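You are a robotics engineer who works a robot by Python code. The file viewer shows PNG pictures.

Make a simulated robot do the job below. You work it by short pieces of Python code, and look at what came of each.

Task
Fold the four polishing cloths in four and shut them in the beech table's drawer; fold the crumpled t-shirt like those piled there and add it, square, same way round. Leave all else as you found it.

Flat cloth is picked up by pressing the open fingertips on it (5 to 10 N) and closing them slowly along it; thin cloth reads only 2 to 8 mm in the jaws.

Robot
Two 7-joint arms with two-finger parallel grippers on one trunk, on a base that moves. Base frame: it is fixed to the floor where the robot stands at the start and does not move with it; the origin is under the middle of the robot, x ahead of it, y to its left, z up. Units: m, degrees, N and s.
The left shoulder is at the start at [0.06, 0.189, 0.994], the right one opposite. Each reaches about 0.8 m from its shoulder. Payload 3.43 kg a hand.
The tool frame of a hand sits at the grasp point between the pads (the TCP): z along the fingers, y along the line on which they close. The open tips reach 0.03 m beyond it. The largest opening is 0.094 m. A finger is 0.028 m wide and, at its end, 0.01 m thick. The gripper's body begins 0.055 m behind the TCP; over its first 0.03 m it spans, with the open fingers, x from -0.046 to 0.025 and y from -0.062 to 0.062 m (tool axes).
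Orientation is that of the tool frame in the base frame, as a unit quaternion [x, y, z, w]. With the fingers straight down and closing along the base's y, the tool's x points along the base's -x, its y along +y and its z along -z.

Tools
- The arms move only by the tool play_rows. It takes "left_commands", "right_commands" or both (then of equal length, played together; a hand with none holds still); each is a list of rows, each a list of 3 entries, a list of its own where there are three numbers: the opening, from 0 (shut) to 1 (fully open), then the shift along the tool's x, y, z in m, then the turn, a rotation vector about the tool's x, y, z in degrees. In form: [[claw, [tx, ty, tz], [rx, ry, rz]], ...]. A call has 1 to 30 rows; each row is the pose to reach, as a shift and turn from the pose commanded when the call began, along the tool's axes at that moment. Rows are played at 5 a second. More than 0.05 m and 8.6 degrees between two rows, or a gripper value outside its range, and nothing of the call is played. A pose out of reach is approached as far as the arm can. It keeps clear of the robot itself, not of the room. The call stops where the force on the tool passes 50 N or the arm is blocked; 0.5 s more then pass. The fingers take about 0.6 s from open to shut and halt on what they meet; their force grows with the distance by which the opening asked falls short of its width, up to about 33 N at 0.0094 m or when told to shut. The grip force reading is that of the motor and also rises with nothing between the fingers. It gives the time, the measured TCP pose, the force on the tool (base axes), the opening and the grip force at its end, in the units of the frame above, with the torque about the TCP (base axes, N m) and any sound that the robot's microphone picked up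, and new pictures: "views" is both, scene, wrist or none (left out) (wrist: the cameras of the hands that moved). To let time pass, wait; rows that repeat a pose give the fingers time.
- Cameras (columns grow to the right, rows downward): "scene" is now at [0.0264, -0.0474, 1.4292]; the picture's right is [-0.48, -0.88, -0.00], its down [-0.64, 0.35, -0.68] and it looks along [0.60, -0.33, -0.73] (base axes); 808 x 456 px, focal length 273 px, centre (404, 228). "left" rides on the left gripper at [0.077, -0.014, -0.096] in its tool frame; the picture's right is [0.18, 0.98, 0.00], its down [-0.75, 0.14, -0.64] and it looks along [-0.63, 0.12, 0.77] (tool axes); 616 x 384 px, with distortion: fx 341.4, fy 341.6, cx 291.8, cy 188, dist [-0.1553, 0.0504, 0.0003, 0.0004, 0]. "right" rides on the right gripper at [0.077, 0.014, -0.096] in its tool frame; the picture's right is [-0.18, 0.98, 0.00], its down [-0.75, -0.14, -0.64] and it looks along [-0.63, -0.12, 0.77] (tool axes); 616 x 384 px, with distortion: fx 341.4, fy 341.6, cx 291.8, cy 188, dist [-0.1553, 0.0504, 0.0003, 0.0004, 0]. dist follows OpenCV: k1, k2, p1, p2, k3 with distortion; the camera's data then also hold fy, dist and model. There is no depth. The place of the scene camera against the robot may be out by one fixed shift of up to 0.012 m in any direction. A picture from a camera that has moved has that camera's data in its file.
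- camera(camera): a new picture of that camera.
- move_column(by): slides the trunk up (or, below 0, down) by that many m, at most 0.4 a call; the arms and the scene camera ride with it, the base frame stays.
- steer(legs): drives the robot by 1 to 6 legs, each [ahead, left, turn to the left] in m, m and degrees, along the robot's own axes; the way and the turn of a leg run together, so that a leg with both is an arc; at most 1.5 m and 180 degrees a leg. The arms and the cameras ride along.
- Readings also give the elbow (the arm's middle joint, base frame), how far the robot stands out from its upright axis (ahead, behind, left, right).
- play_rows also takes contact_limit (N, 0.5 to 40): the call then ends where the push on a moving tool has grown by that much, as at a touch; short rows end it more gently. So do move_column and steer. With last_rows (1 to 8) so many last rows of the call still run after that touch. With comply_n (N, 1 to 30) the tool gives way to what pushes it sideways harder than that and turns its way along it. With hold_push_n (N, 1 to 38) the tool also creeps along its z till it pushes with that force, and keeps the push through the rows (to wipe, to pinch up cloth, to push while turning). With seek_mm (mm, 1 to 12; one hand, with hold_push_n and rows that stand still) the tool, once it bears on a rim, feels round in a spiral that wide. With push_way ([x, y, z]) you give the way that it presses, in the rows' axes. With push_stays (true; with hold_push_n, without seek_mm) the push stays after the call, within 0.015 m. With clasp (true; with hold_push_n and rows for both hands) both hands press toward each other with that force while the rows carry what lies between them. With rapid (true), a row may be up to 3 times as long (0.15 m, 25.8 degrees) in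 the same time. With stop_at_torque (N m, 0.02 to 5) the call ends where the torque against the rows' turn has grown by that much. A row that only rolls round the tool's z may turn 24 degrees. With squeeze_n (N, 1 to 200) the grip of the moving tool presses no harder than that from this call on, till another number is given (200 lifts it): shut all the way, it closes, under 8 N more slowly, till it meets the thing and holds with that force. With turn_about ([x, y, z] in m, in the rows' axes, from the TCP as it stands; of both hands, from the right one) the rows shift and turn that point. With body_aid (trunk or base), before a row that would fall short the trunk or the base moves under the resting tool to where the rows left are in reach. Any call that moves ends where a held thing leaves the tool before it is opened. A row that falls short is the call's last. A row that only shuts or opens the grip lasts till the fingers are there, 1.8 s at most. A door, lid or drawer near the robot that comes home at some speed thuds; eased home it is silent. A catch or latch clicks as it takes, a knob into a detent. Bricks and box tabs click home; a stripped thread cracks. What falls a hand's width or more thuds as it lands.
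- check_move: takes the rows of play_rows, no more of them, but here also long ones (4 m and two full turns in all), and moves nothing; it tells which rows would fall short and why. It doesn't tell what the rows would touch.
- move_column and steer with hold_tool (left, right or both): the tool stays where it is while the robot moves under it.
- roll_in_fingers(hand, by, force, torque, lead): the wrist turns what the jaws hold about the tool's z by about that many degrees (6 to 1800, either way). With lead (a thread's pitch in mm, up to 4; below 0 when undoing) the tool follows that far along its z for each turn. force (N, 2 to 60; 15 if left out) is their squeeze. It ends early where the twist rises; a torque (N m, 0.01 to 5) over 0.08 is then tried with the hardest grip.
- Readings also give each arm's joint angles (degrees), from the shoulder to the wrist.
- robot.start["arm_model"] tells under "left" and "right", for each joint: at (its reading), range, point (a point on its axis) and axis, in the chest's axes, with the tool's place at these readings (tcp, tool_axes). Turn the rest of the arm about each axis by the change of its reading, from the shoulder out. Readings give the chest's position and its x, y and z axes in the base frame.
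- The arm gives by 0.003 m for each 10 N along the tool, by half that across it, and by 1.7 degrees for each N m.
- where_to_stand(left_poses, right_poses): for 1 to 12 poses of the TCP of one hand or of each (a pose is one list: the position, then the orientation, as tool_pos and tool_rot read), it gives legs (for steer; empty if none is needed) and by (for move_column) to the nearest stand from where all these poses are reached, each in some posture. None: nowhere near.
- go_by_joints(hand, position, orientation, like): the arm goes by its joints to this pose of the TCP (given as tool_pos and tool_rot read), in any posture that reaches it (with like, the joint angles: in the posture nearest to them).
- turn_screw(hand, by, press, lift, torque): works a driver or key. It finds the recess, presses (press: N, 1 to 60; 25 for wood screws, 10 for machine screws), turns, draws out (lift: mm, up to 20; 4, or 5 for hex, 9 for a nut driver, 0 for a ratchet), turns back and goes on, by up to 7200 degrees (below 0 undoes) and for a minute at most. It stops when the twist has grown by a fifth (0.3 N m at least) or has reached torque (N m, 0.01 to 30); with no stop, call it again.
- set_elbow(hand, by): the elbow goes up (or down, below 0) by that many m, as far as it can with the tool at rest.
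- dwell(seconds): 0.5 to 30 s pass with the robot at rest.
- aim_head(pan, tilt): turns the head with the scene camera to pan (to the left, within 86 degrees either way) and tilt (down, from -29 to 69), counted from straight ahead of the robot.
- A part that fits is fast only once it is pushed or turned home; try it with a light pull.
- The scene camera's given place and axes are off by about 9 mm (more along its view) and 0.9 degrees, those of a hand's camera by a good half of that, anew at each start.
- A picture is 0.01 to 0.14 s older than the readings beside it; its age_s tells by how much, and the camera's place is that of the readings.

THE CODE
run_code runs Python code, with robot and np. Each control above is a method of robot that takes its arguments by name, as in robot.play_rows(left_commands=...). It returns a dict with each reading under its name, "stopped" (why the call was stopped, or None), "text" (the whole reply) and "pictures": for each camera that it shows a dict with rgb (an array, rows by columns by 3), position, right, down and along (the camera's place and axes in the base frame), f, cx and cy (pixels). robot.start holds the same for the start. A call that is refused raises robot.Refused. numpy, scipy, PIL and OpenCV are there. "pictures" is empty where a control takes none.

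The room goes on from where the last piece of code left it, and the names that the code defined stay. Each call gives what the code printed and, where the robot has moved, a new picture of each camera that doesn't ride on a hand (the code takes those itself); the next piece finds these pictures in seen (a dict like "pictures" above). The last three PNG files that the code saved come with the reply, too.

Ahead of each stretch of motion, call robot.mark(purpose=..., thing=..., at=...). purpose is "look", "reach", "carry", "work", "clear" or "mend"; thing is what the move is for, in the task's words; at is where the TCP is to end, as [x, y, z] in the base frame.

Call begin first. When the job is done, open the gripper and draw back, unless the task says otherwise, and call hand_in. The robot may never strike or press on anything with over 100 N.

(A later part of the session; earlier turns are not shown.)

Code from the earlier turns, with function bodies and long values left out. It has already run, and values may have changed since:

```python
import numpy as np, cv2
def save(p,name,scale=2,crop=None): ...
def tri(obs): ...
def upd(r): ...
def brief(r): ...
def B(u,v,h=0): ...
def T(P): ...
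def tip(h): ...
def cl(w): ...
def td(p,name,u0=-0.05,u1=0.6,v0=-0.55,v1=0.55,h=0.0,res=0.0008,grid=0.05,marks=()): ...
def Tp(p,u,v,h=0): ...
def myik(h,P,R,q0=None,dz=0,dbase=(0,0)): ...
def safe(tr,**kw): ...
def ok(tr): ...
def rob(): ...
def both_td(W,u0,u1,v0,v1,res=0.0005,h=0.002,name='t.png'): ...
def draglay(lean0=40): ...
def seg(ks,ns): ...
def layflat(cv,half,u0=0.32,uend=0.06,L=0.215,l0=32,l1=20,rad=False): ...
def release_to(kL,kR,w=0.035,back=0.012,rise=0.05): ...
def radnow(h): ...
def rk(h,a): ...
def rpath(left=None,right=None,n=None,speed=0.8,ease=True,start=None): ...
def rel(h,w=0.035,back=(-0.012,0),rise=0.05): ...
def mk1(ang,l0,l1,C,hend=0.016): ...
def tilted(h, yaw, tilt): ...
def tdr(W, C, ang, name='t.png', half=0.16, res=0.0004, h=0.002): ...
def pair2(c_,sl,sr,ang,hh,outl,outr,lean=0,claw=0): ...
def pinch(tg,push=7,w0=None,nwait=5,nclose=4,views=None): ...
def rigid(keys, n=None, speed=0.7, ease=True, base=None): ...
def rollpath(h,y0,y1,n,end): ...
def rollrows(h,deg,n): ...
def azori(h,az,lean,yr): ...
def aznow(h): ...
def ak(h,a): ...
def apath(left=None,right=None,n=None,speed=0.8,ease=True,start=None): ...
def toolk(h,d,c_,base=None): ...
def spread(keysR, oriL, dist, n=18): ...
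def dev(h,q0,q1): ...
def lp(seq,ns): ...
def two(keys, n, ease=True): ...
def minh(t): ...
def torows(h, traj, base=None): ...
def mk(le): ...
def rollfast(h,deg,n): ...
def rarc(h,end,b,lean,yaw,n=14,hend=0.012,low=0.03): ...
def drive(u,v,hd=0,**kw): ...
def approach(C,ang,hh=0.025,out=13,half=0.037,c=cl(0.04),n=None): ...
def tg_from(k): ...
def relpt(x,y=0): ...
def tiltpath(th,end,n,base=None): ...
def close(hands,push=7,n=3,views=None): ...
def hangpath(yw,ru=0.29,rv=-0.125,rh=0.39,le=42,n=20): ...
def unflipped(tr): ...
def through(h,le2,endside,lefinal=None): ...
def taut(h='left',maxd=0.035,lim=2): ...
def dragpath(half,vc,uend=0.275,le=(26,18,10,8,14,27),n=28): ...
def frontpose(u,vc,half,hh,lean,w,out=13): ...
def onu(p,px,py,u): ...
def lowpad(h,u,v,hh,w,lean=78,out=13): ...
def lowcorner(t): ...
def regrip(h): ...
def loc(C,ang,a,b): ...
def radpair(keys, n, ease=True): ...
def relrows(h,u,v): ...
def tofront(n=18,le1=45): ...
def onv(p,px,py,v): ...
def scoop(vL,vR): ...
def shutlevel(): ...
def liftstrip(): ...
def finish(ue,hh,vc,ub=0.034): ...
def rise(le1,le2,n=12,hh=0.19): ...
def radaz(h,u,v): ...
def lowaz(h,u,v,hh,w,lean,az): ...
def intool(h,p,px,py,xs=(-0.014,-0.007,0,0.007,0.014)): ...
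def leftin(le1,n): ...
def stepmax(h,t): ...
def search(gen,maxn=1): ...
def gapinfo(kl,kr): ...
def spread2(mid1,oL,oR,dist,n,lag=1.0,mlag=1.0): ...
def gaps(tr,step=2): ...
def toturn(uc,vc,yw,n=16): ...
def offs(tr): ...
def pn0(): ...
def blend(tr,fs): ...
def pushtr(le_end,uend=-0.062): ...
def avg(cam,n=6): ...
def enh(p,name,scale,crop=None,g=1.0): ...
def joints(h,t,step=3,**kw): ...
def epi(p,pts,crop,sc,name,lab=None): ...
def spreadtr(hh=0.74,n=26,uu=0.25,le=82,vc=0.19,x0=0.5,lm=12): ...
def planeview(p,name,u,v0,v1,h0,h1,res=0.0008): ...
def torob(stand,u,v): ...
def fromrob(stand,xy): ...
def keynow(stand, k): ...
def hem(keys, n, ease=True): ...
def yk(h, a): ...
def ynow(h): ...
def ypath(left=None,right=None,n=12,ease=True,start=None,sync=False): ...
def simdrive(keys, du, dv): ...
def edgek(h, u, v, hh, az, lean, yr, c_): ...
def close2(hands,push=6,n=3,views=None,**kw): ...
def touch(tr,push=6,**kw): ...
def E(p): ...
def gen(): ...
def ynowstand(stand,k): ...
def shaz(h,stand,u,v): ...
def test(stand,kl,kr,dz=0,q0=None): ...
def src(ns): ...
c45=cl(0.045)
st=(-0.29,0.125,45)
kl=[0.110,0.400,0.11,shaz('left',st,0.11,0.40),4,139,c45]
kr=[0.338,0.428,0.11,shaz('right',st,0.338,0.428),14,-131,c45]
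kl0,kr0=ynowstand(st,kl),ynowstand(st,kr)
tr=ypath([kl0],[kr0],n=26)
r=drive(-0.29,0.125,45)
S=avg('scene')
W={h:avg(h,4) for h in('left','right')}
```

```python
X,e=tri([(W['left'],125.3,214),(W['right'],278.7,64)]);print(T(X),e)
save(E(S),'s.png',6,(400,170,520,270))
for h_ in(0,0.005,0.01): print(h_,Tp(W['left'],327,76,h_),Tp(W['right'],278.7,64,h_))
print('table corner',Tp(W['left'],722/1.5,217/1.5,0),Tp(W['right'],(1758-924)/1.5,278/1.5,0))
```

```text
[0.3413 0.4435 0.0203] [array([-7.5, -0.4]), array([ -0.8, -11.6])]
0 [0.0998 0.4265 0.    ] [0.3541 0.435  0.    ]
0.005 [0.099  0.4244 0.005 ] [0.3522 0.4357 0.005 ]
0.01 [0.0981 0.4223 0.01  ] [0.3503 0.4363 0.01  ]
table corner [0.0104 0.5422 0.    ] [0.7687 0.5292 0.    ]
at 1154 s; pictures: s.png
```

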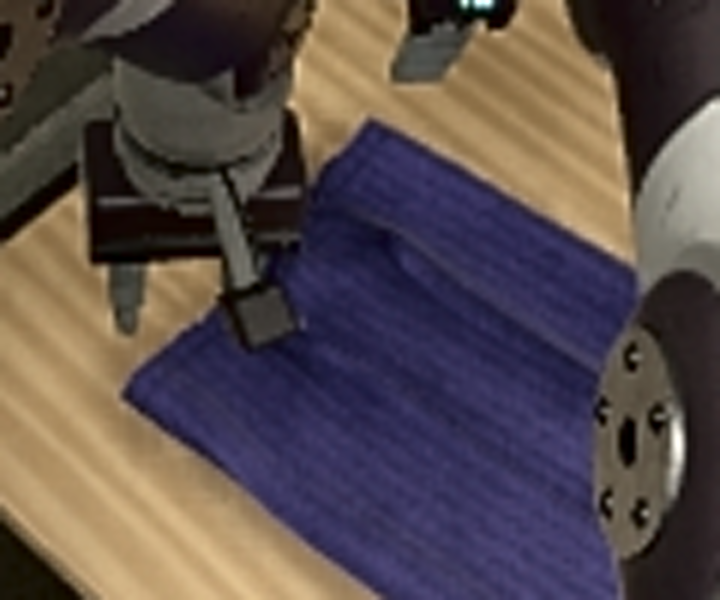

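```python
print(Tp(S,462,190,0.006),Tp(S,420.7,235.8,0.006))
print(T(tri([(S,462,190),(W['right'],278.7,64)])[0]),T(tri([(S,420.7,235.8),(W['left'],327,76)])[0]))
W0=W
st=rob()
def bis(c,ang,off=0.019):
    a=np.radians(ang);return [c[0]-off*np.cos(a),c[1]-off*np.sin(a)]
cL=np.array([0.098,0.422]);cR=np.array([0.353,0.438])
pl=bis(cL,139);pr=bis(cR,49)
kl=[*pl,0.04,radaz('left',*pl),1,139,c45];kr=[*pr,0.04,radaz('right',*pr),10,-131,c45]
print(kl,kr)
robot.mark(purpose='reach',thing="t-shirt hem corners",at=list(map(float,B(*pl,0.03))))
tr=ypath([kl],[kr],n=4);print(gaps(tr,1)[0])
r=safe(tr)
W={h:avg(h,4) for h in('left','right')}
save(np.concatenate([enh(W[h],None,1) for h in W],1),'w.png',1.5)
both_td({h:E(W[h]) for h in W},0.03,0.43,0.32,0.52,0.0004,0.005)
```

```text
[0.3504 0.4401 0.006 ] [0.0965 0.4134 0.006 ]
[0.3484 0.4375 0.0109] [0.0966 0.4169 0.0102]
[np.float64(0.11233948202423268), np.float64(0.40953487844918035), 0.04, np.float64(12.60951535674918), 1, 139, 0.46486486486486484] [np.float64(0.34053487844918034), np.float64(0.4236605179757673), 0.04, np.float64(40.96275209603662), 10, -131, 0.46486486486486484]
[0.081, 0.081, 0.074, 0.071]
t=1155.7 stop=None 
 left p=[0.7966 0.367  0.8714] F=[0.7, 0.2, 0.5] w=0.0422 g=0.1 q=[-32.6, 59.7, 17.1, 64.9, -0.2, 37.1, 36.6]
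 right p=[1.0221 0.3578 0.8706] F=[-0.4, 0.0, 0.2] w=0.0442 g=0.0 q=[4.3, 75.1, 9.2, 42.5, 0.3, 43.1, 81.5] 
 base [0.3766, 0.1171, 40.1] chest [0.3789, 0.1183, 1.1858] out [0.69, 0.26, 0.28, 0.27] left joints allow a turn about the tool's z of: [200.0, -130.0] right joints allow a turn about the tool's z of: [90.0, -250.0]
tips [0.1128 0.4096 0.0394] [0.3416 0.4235 0.0391]
at 1156 s; pictures: scene, w.png, t.png
```

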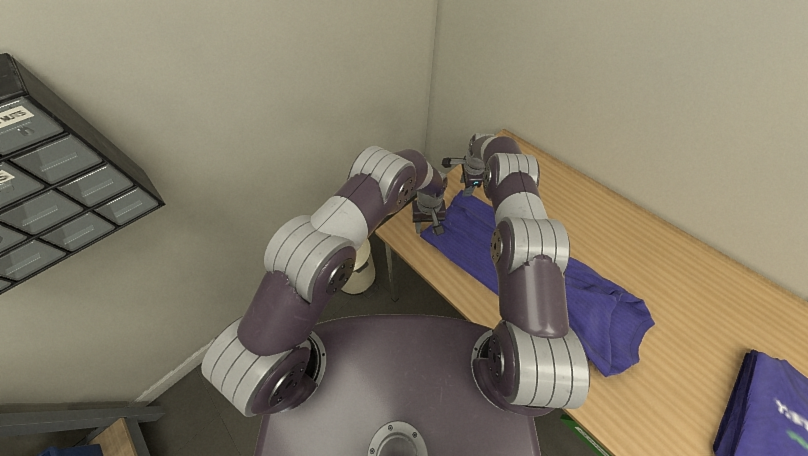

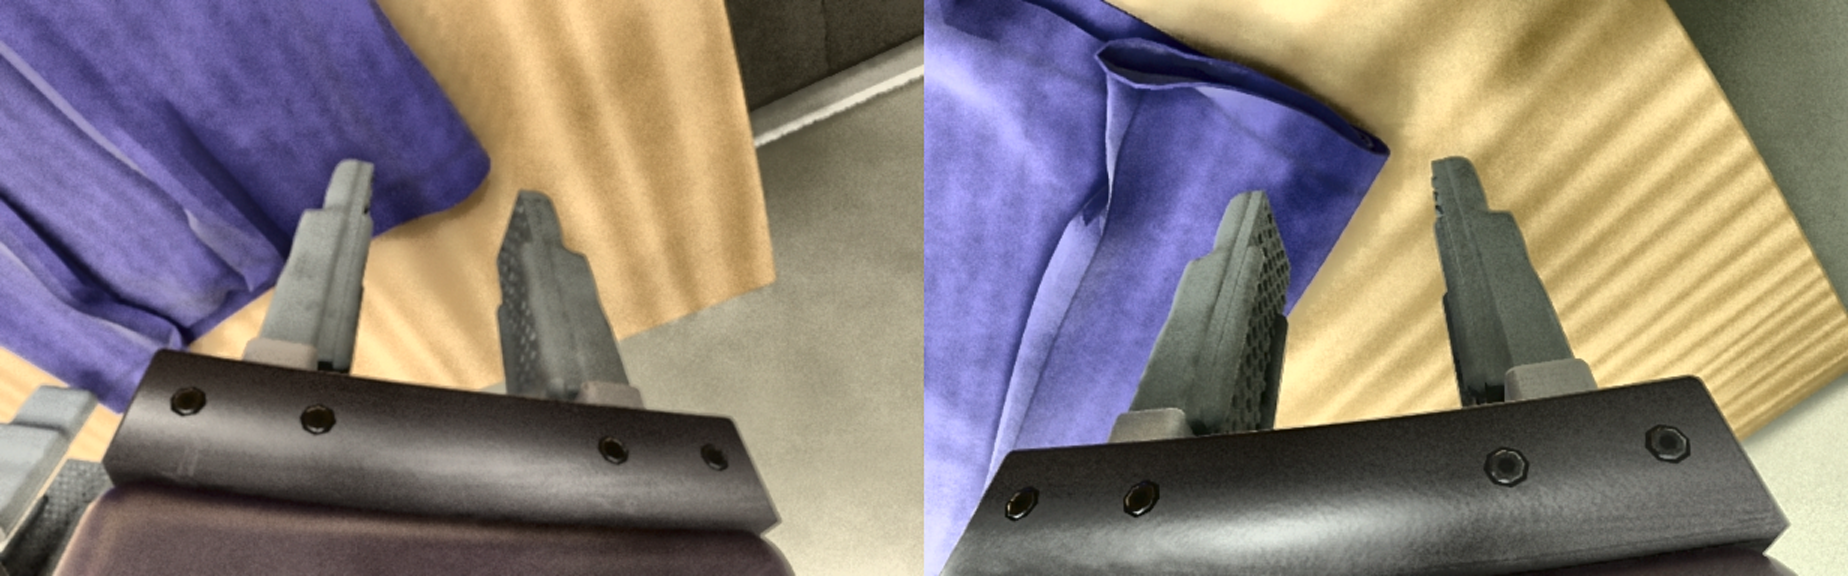

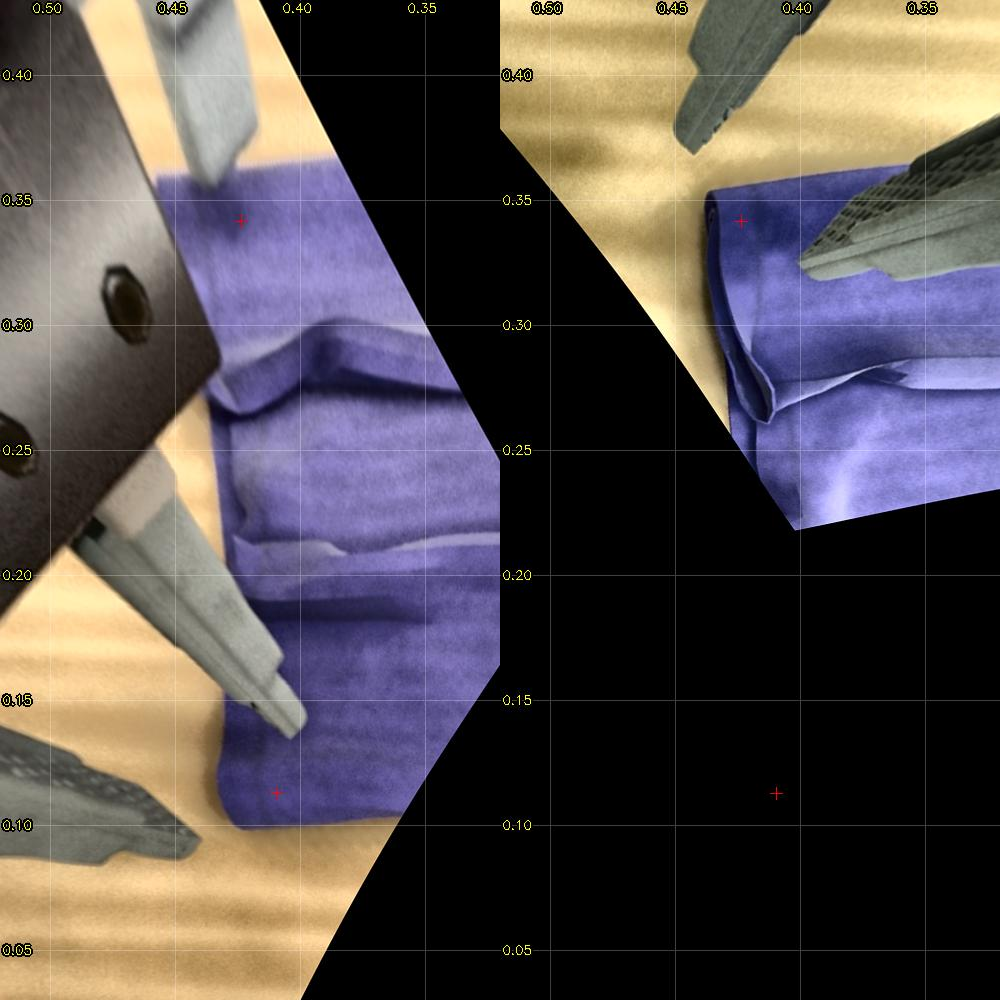

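```python
for (az,le,yw,p) in [(41,0,-131,(0.340,0.422)),(41,3,-131,(0.340,0.422)),(41,5,-131,(0.340,0.422)),(0,8,-90,(0.338,0.416)),(0,12,-90,(0.338,0.416)),(-20,12,-110,(0.338,0.418))]:
    k=[*p,0.0,az,le,yw,c45];t=ypath(None,[k],n=8)
    print(az,le,yw,myik('right',*yk('right',k)[:2]),ok(t)[1][:150])
```

```text
41 0 -131 (array([  4.,  97., -12.,  37.,   0.,  55.,  82.]), np.float64(0.0095), np.float64(3.8)) right hand would fall short: row 5, 6, 7, 8 (row 5: joint 6 at its end (1 is at the shoulder); short by 0.007 m and 2.0 degrees; no clear posture reac
41 3 -131 (array([  4.,  97., -12.,  35.,   0.,  55.,  82.]), np.float64(0.0042), np.float64(1.6)) right hand would fall short: row 6, 7, 8 (row 6: joint 6 at its end (1 is at the shoulder); short by 0.004 m and 1.0 degrees; no clear posture reaches
41 5 -131 (array([  4.,  98., -12.,  34.,   0.,  55.,  82.]), np.float64(0.0005), np.float64(0.2)) every row is in reach
0 8 -90 (array([ 2., 88.,  2., 33., -7., 51., 47.]), np.float64(0.0), np.float64(0.0)) every row is in reach
0 12 -90 (array([  1.,  83.,   7.,  39., -12.,  44.,  52.]), np.float64(0.0), np.float64(0.0)) every row is in reach
-20 12 -110 (array([  0.,  91.,   0.,  30., -13.,  54.,  73.]), np.float64(0.0), np.float64(0.0)) every row is in reach
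at 1156 s; pictures: scene
```

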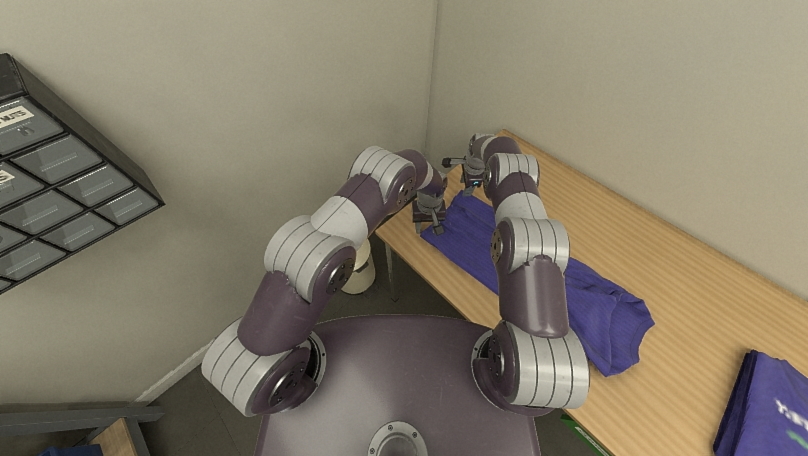

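```python
kl=[0.1118,0.4100,0.012,12.6,1,139,c45];kr=[0.338,0.4165,0.014,-3,9,-94,c45]
tr=ypath([kl],[kr],n=6);print(gaps(tr,1)[0])
r=safe(tr)
W={h:avg(h,4) for h in('left','right')}
save(np.concatenate([enh(W[h],None,1) for h in W],1),'w.png',1.5)
```

```text
[0.075, 0.063, 0.058, 0.05, 0.051, 0.044]
t=1157.4 stop=None 
 left p=[0.7955 0.3677 0.8441] F=[0.6, -0.1, 0.3] w=0.0422 g=0.1 q=[-32.5, 63.7, 17.3, 62.3, -0.2, 35.4, 36.5]
 right p=[1.0172 0.3564 0.8457] F=[-0.4, 0.0, 0.5] w=0.0442 g=0.0 q=[1.7, 84.3, 4.1, 35.2, -8.8, 50.5, 52.8] 
 base [0.3766, 0.1172, 40.1] chest [0.3785, 0.1183, 1.1857] out [0.69, 0.26, 0.28, 0.27] left joints allow a turn about the tool's z of: [200.0, -130.0] right joints allow a turn about the tool's z of: [120.0, -220.0]
tips [0.1117 0.4102 0.0121] [0.3376 0.4178 0.0141]
at 1159 s; pictures: scene, w.png
```

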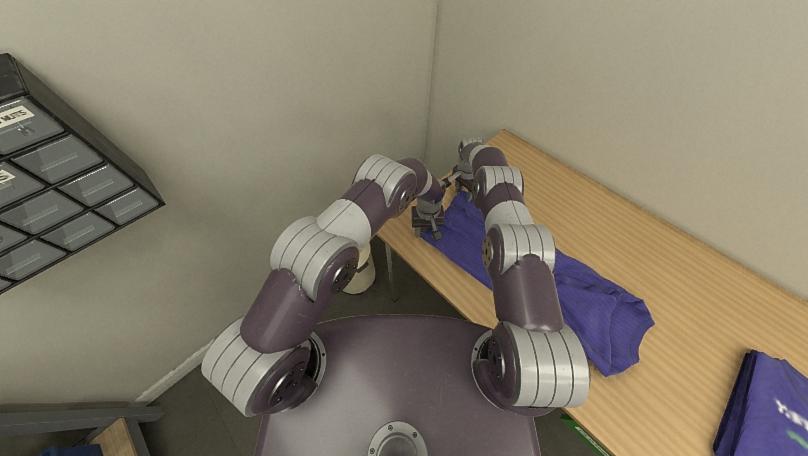

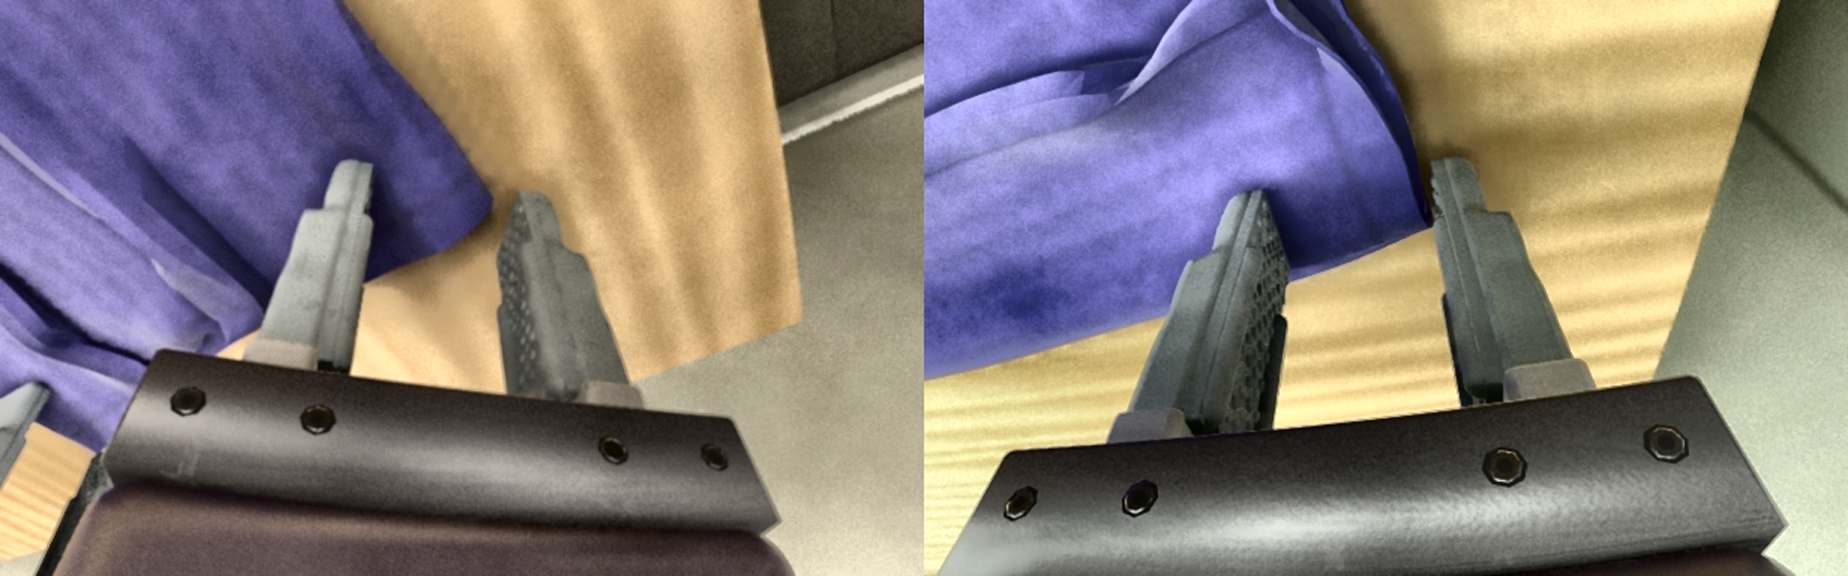

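```python
tr={h:[toolk(h,[0,0,d],c45) for d in(0.003,0.006,0.007)] for h in('left','right')}
if touch(tr,5):
    r=close2(('left','right'),5,4)
    print(tip('left'),tip('right'))
W={h:avg(h,3) for h in('left','right')}
save(np.concatenate([enh(W[h],None,1) for h in W],1),'w.png',1.5)
```

```text
pressed {'left': (array([0.1124, 0.4105, 0.0042]), [0.2, -0.1, 6.3]), 'right': (array([0.3391, 0.4175, 0.0051]), [-0.7, -0.4, 5.0])}
t=1162.3 stop=None 
 left p=[0.7966 0.3679 0.8366] F=[2.4, -1.2, 4.9] w=0.0040 g=32.9 q=[-32.3, 65.2, 17.1, 61.1, 0.3, 35.1, 35.6]
 right p=[1.0189 0.3551 0.8364] F=[-1.6, -1.6, 5.9] w=0.0043 g=32.6 q=[1.8, 87.7, 2.5, 32.4, -8.8, 51.6, 52.6] 
 base [0.3766, 0.1172, 40.1] chest [0.3776, 0.1174, 1.1859] out [0.69, 0.26, 0.28, 0.27] left joints allow a turn about the tool's z of: [200.0, -130.0] right joints allow a turn about the tool's z of: [120.0, -220.0]
[0.1129 0.4104 0.0046] [0.3395 0.4165 0.0048]
at 1162 s; pictures: scene, w.png
```

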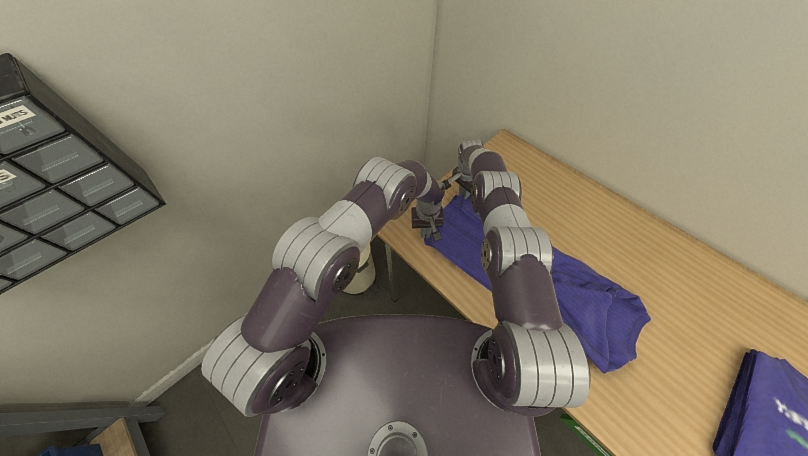

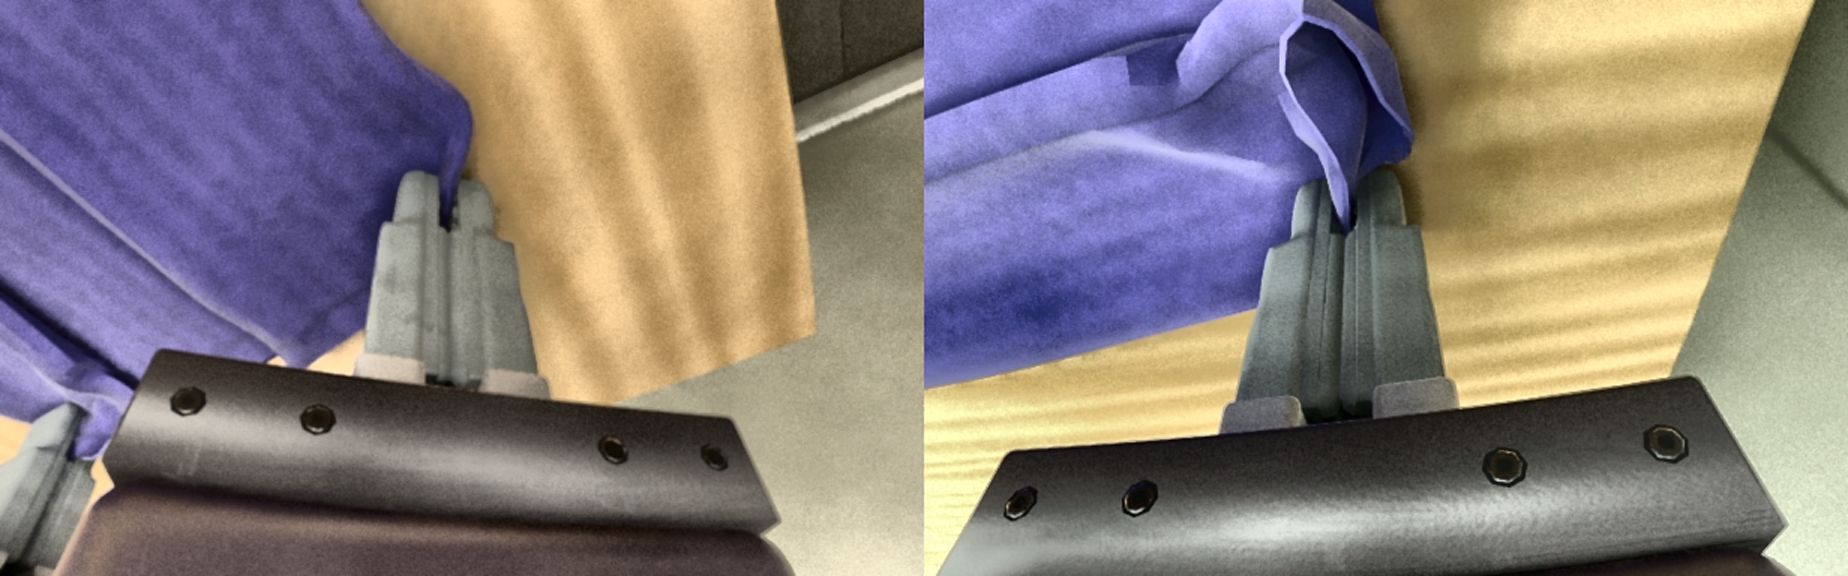

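```python
print(np.round(ynow('left'),3),np.round(ynow('right'),3))
kl=[[0.114,0.385,0.04,10,3,132,0],[0.120,0.30,0.14,-15,12,115,0],[0.128,0.205,0.23,-45,22,100,0]]
kr=[[0.340,0.393,0.04,5,10,-94,0],[0.346,0.312,0.14,20,12,-93,0],[0.354,0.22,0.23,22,15,-92,0]]
tr=ypath(kl,kr,n=14,sync=True)
print(ok(tr),[stepmax(h,t) for h,t in tr.items()]);g=gaps(tr,1);print(g)
keys={h:tr[h][-1] for h in tr}
for f_ in (0,0.07,0.14,0.21):
    test((rob()[0],rob()[1]-f_,rob()[2]),kl[-1],kr[-1])
stB=(-0.285,-0.29,45)
test(stB,[0.142,-0.0,0.23,-45,22,100,0],[0.368,0.015,0.23,22,15,-92,0])
test(stB,[0.16,-0.215,0.025,-60,15,70,0],[0.386,-0.195,0.025,-20,8,-85,0])
```

```text
[  0.113   0.41    0.005  12.719   1.334 138.69    0.   ] [  0.339   0.416   0.005  -6.043   9.118 -94.088   0.   ]
(True, 'every row is in reach') [np.float64(0.5133868717838267), np.float64(0.517091084528513)]
([0.049, 0.046, 0.053, 0.058, 0.056, 0.053, 0.064, 0.07, 0.07, 0.078, 0.075, 0.072, 0.073, 0.074], array([-49.,  28.,  21.,  83.,  26.,  34.,  -5.]), array([23., 27., 19., 85.,  0., 34., 24.]))
{'left': ([-49, 28, 22, 82, 26, 34, -5], 0.0), 'right': ([23, 29, 15, 88, 0, 33, 24], 0.0)} gap 0.072
{'left': ([-40, 27, 23, 81, 28, 38, -16], 0.0), 'right': ([15, 35, 13, 80, -3, 38, 34], 0.0)} gap 0.071
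{'left': ([-32, 30, 21, 79, 29, 42, -24], 0.0), 'right': ([8, 44, 9, 68, -5, 44, 42], 0.0)} gap 0.075
{'left': ([-23, 35, 18, 74, 28, 48, -30], 0.0), 'right': ([3, 57, 2, 52, -6, 55, 48], 0.0)} gap 0.079
{'left': ([-24, 38, 16, 71, 27, 49, -28], 0.0), 'right': ([4, 66, -12, 57, -6, 55, 46], 0.0014)} gap 0.076
{'left': ([-51, 65, 19, 55, 22, 34, -32], 0.0), 'right': ([22, 65, 15, 61, -10, 34, 26], 0.0)} gap 0.062
at 1162 s; pictures: scene
```

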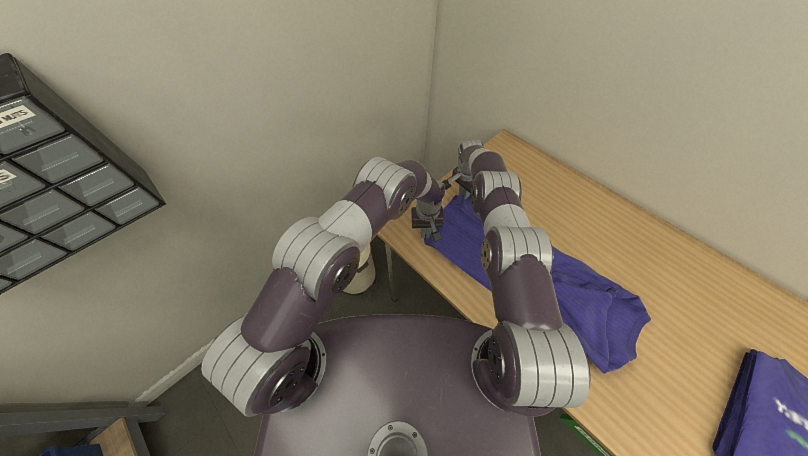

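```python
kl=[[0.114,0.385,0.04,10,3,132,0],[0.120,0.30,0.14,-10,12,115,0],[0.128,0.205,0.23,-28,20,100,0]]
kr=[[0.340,0.393,0.04,5,11,-94,0],[0.346,0.312,0.14,25,17,-93,0],[0.354,0.22,0.23,32,24,-92,0]]
for f_ in (0,0.21):
    test((rob()[0],rob()[1]-f_,rob()[2]),kl[-1],kr[-1])
tr=ypath(kl,kr,n=16,sync=True);print(gaps(tr,2)[0])
robot.mark(purpose='work',thing="t-shirt: fold the hem over to the collar",at=list(map(float,B(0.16,-0.215,0.06))))
r=safe(tr)
S=avg('scene',4);W={h:avg(h,3) for h in('left','right')}
save(np.concatenate([enh(W[h],None,1) for h in W],1),'w.png',1.5);save(E(S),'s.png',3,(330,80,730,420))
```

```text
{'left': ([-53, 28, 18, 86, 14, 29, 6], 0.0), 'right': ([26, 22, 22, 93, 15, 20, 8], 0.0)} gap 0.069
{'left': ([-26, 32, 18, 79, 23, 39, -26], 0.0), 'right': ([3, 46, 9, 66, -7, 35, 49], 0.0)} gap 0.067
[0.039, 0.048, 0.05, 0.06, 0.062, 0.062, 0.067, 0.066]
t=1166.2 stop=None 
 left p=[0.7886 0.1675 1.0576] F=[1.3, -0.1, 0.0] w=0.0040 g=32.3 q=[-52.7, 27.9, 20.0, 84.2, 13.3, 30.3, 7.3]
 right p=[1.0104 0.1506 1.0565] F=[-1.3, 0.0, 0.2] w=0.0043 g=32.9 q=[25.6, 19.5, 27.6, 89.6, 15.0, 20.5, 8.7] 
 base [0.3766, 0.1172, 40.1] chest [0.378, 0.1167, 1.1857] out [0.54, 0.26, 0.28, 0.43] left joints allow a turn about the tool's z of: [180.0, -160.0] right joints allow a turn about the tool's z of: [160.0, -180.0]
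tips [0.1305 0.2054 0.2273] [0.3543 0.2191 0.2271]
at 1167 s; pictures: scene, w.png, s.png
```

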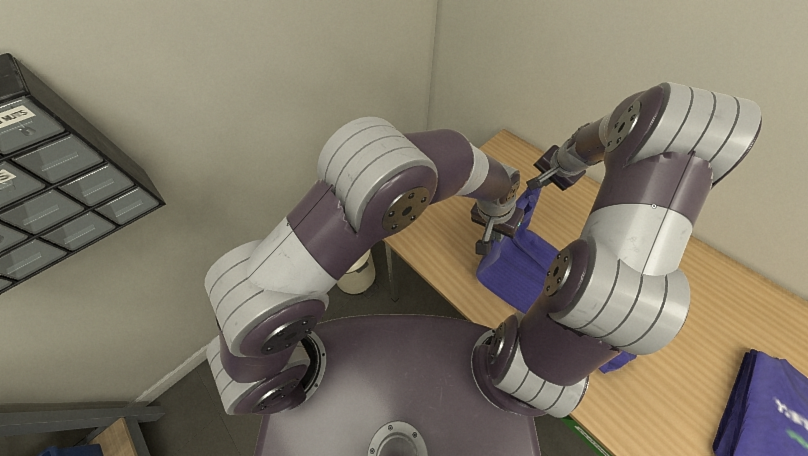

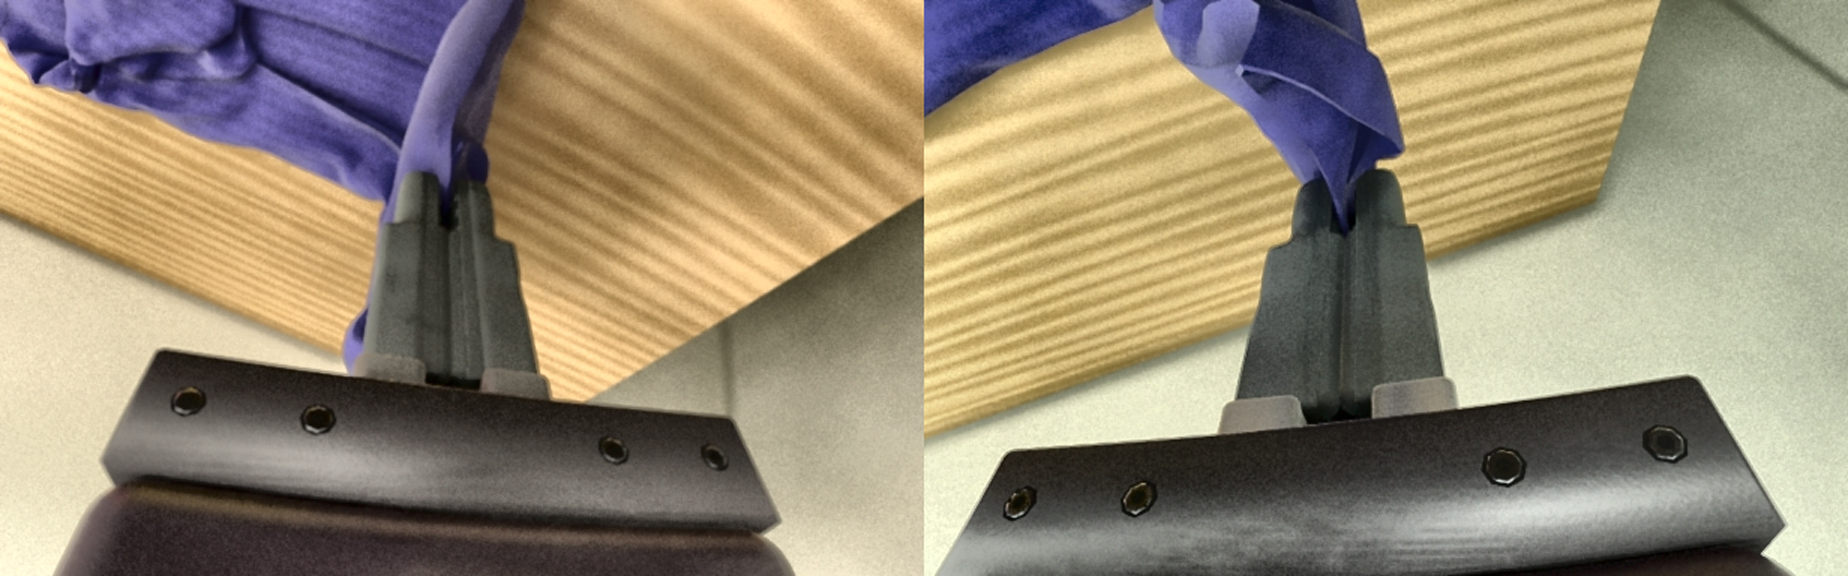

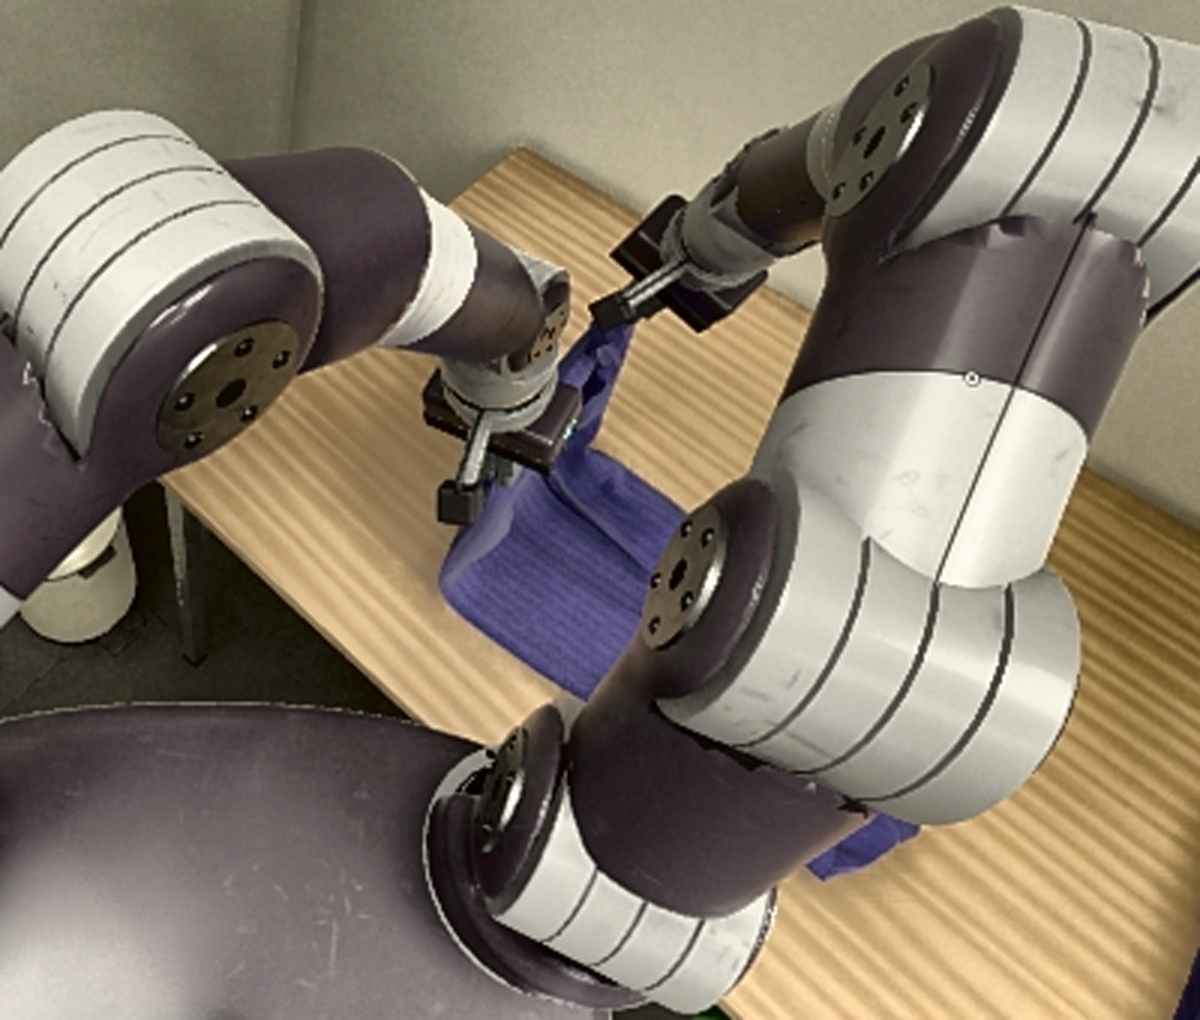

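```python
p=rob();r=drive(p[0]+0.012,p[1]-0.19,p[2]);brief(r);print(tip('left'),tip('right'))
S=avg('scene',4);W={h:avg(h,3) for h in('left','right')}
save(np.concatenate([enh(W[h],None,1) for h in W],1),'w.png',1.5);save(E(S),'s.png',3,(330,80,730,420))
```

```text
stopped None rob [-0.2737 -0.0669 45.4   ]
t=1169.0 stop=None 
 left p=[ 0.7849 -0.0226  1.0581] F=[0.6, -0.2, -0.2] w=0.0040 g=32.6 q=[-52.6, 27.9, 20.0, 84.1, 13.6, 30.3, 7.0]
 right p=[ 1.0064 -0.039   1.0565] F=[-0.9, 0.2, -0.4] w=0.0043 g=32.7 q=[25.6, 19.5, 27.6, 89.6, 14.9, 20.5, 8.8] 
 base [0.3706, -0.0739, 40.4] chest [0.3743, -0.0743, 1.1858] out [0.54, 0.25, 0.28, 0.43]
[0.1434 0.0156 0.2278] [0.3669 0.0299 0.2271]
at 1170 s; pictures: scene, w.png, s.png
```

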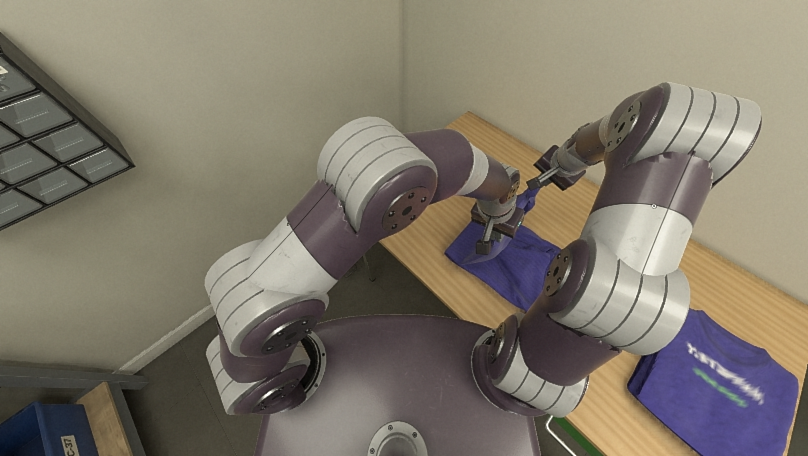

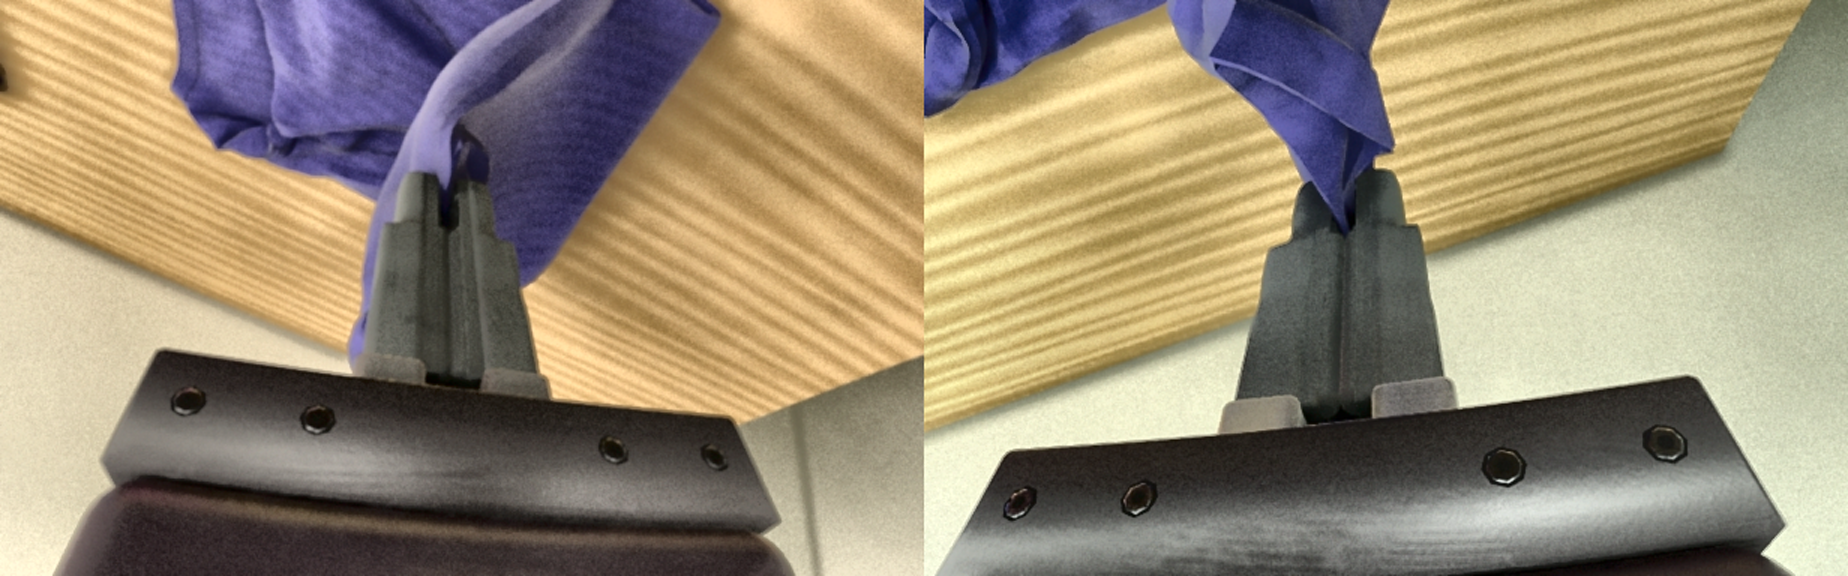

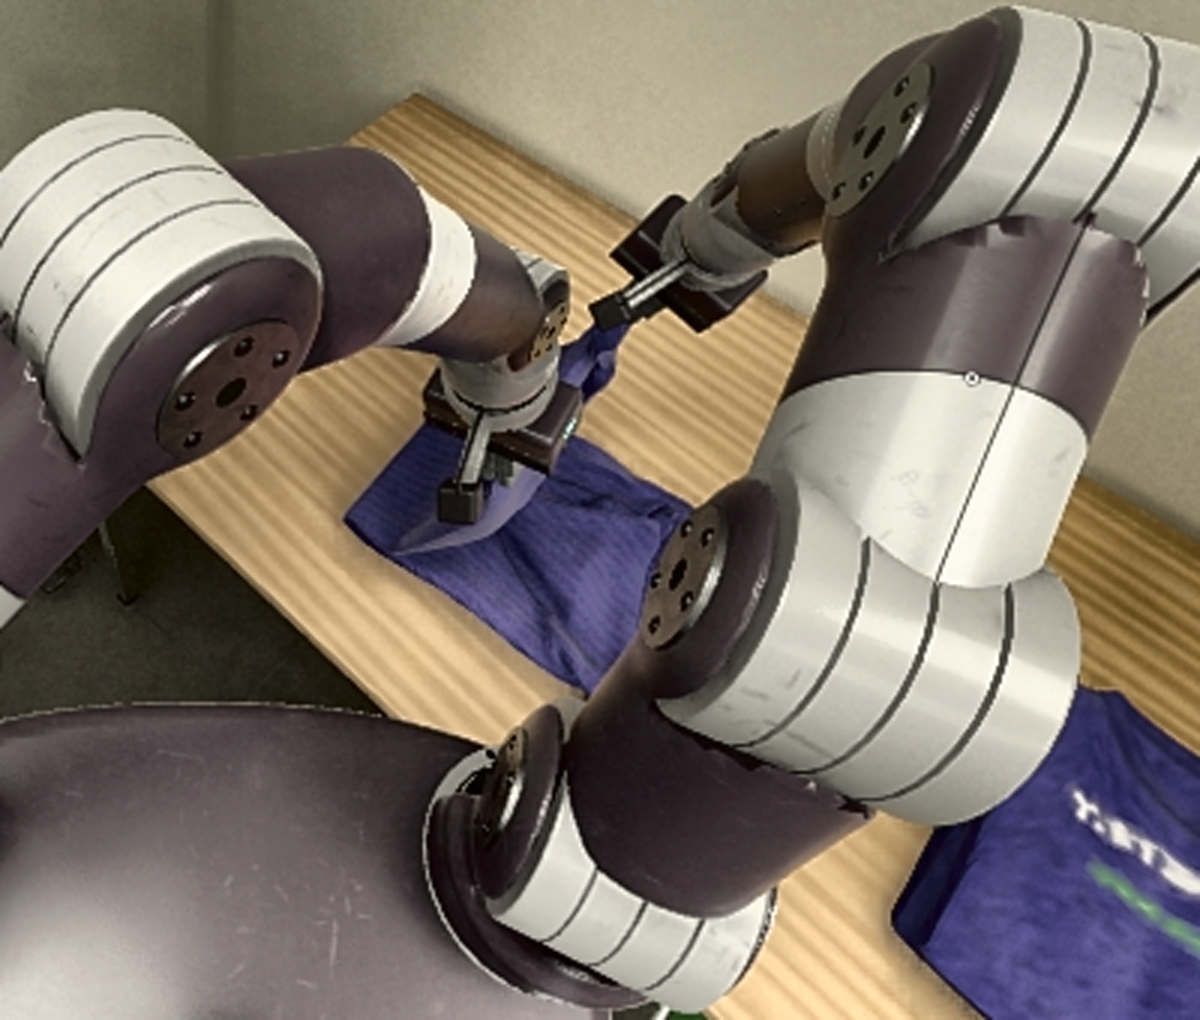

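```python
print('fold',Tp(S,330+345/3,80+519/3,0.008),Tp(W['left'],720/1.5,12/1.5,0.008),Tp(W['left'],527/1.5,285/1.5,0.008),'neck',Tp(W['left'],172/1.5,88/1.5,0.004),'sh',Tp(W['left'],218/1.5,148/1.5,0.008))
r=drive(-0.285,-0.272,rob()[2],hold_tool='both');brief(r);print(tip('left'),tip('right'))
S=avg('scene',4);W={h:avg(h,3) for h in('left','right')}
save(np.concatenate([enh(W[h],None,1) for h in W],1),'w.png',1.5);td(E(S),'t.png',0.0,0.55,-0.4,0.3,0.005,0.0007)
```

```text
fold [0.118  0.1229 0.008 ] [0.124  0.1316 0.008 ] [0.4261 0.1581 0.008 ] neck [ 0.3741 -0.2244  0.004 ] sh [ 0.4216 -0.1761  0.008 ]
stopped None rob [-0.2826 -0.2687 44.8   ]
t=1174.8 stop=None 
 left p=[ 0.7853 -0.0224  1.0576] F=[1.0, -0.4, -0.1] w=0.0040 g=32.9 q=[-27.0, 33.6, 18.6, 75.0, 21.5, 40.9, -22.7]
 right p=[ 1.0068 -0.04    1.0561] F=[-0.9, 0.2, 0.1] w=0.0043 g=32.6 q=[4.4, 45.1, 13.8, 61.2, -5.7, 36.1, 46.9] 
 base [0.3441, -0.2742, 39.8] chest [0.3447, -0.2747, 1.1858] out [0.69, 0.26, 0.28, 0.29]
[0.1438 0.0158 0.2273] [0.3674 0.0289 0.2267]
at 1175 s; pictures: scene, w.png, t.png
```

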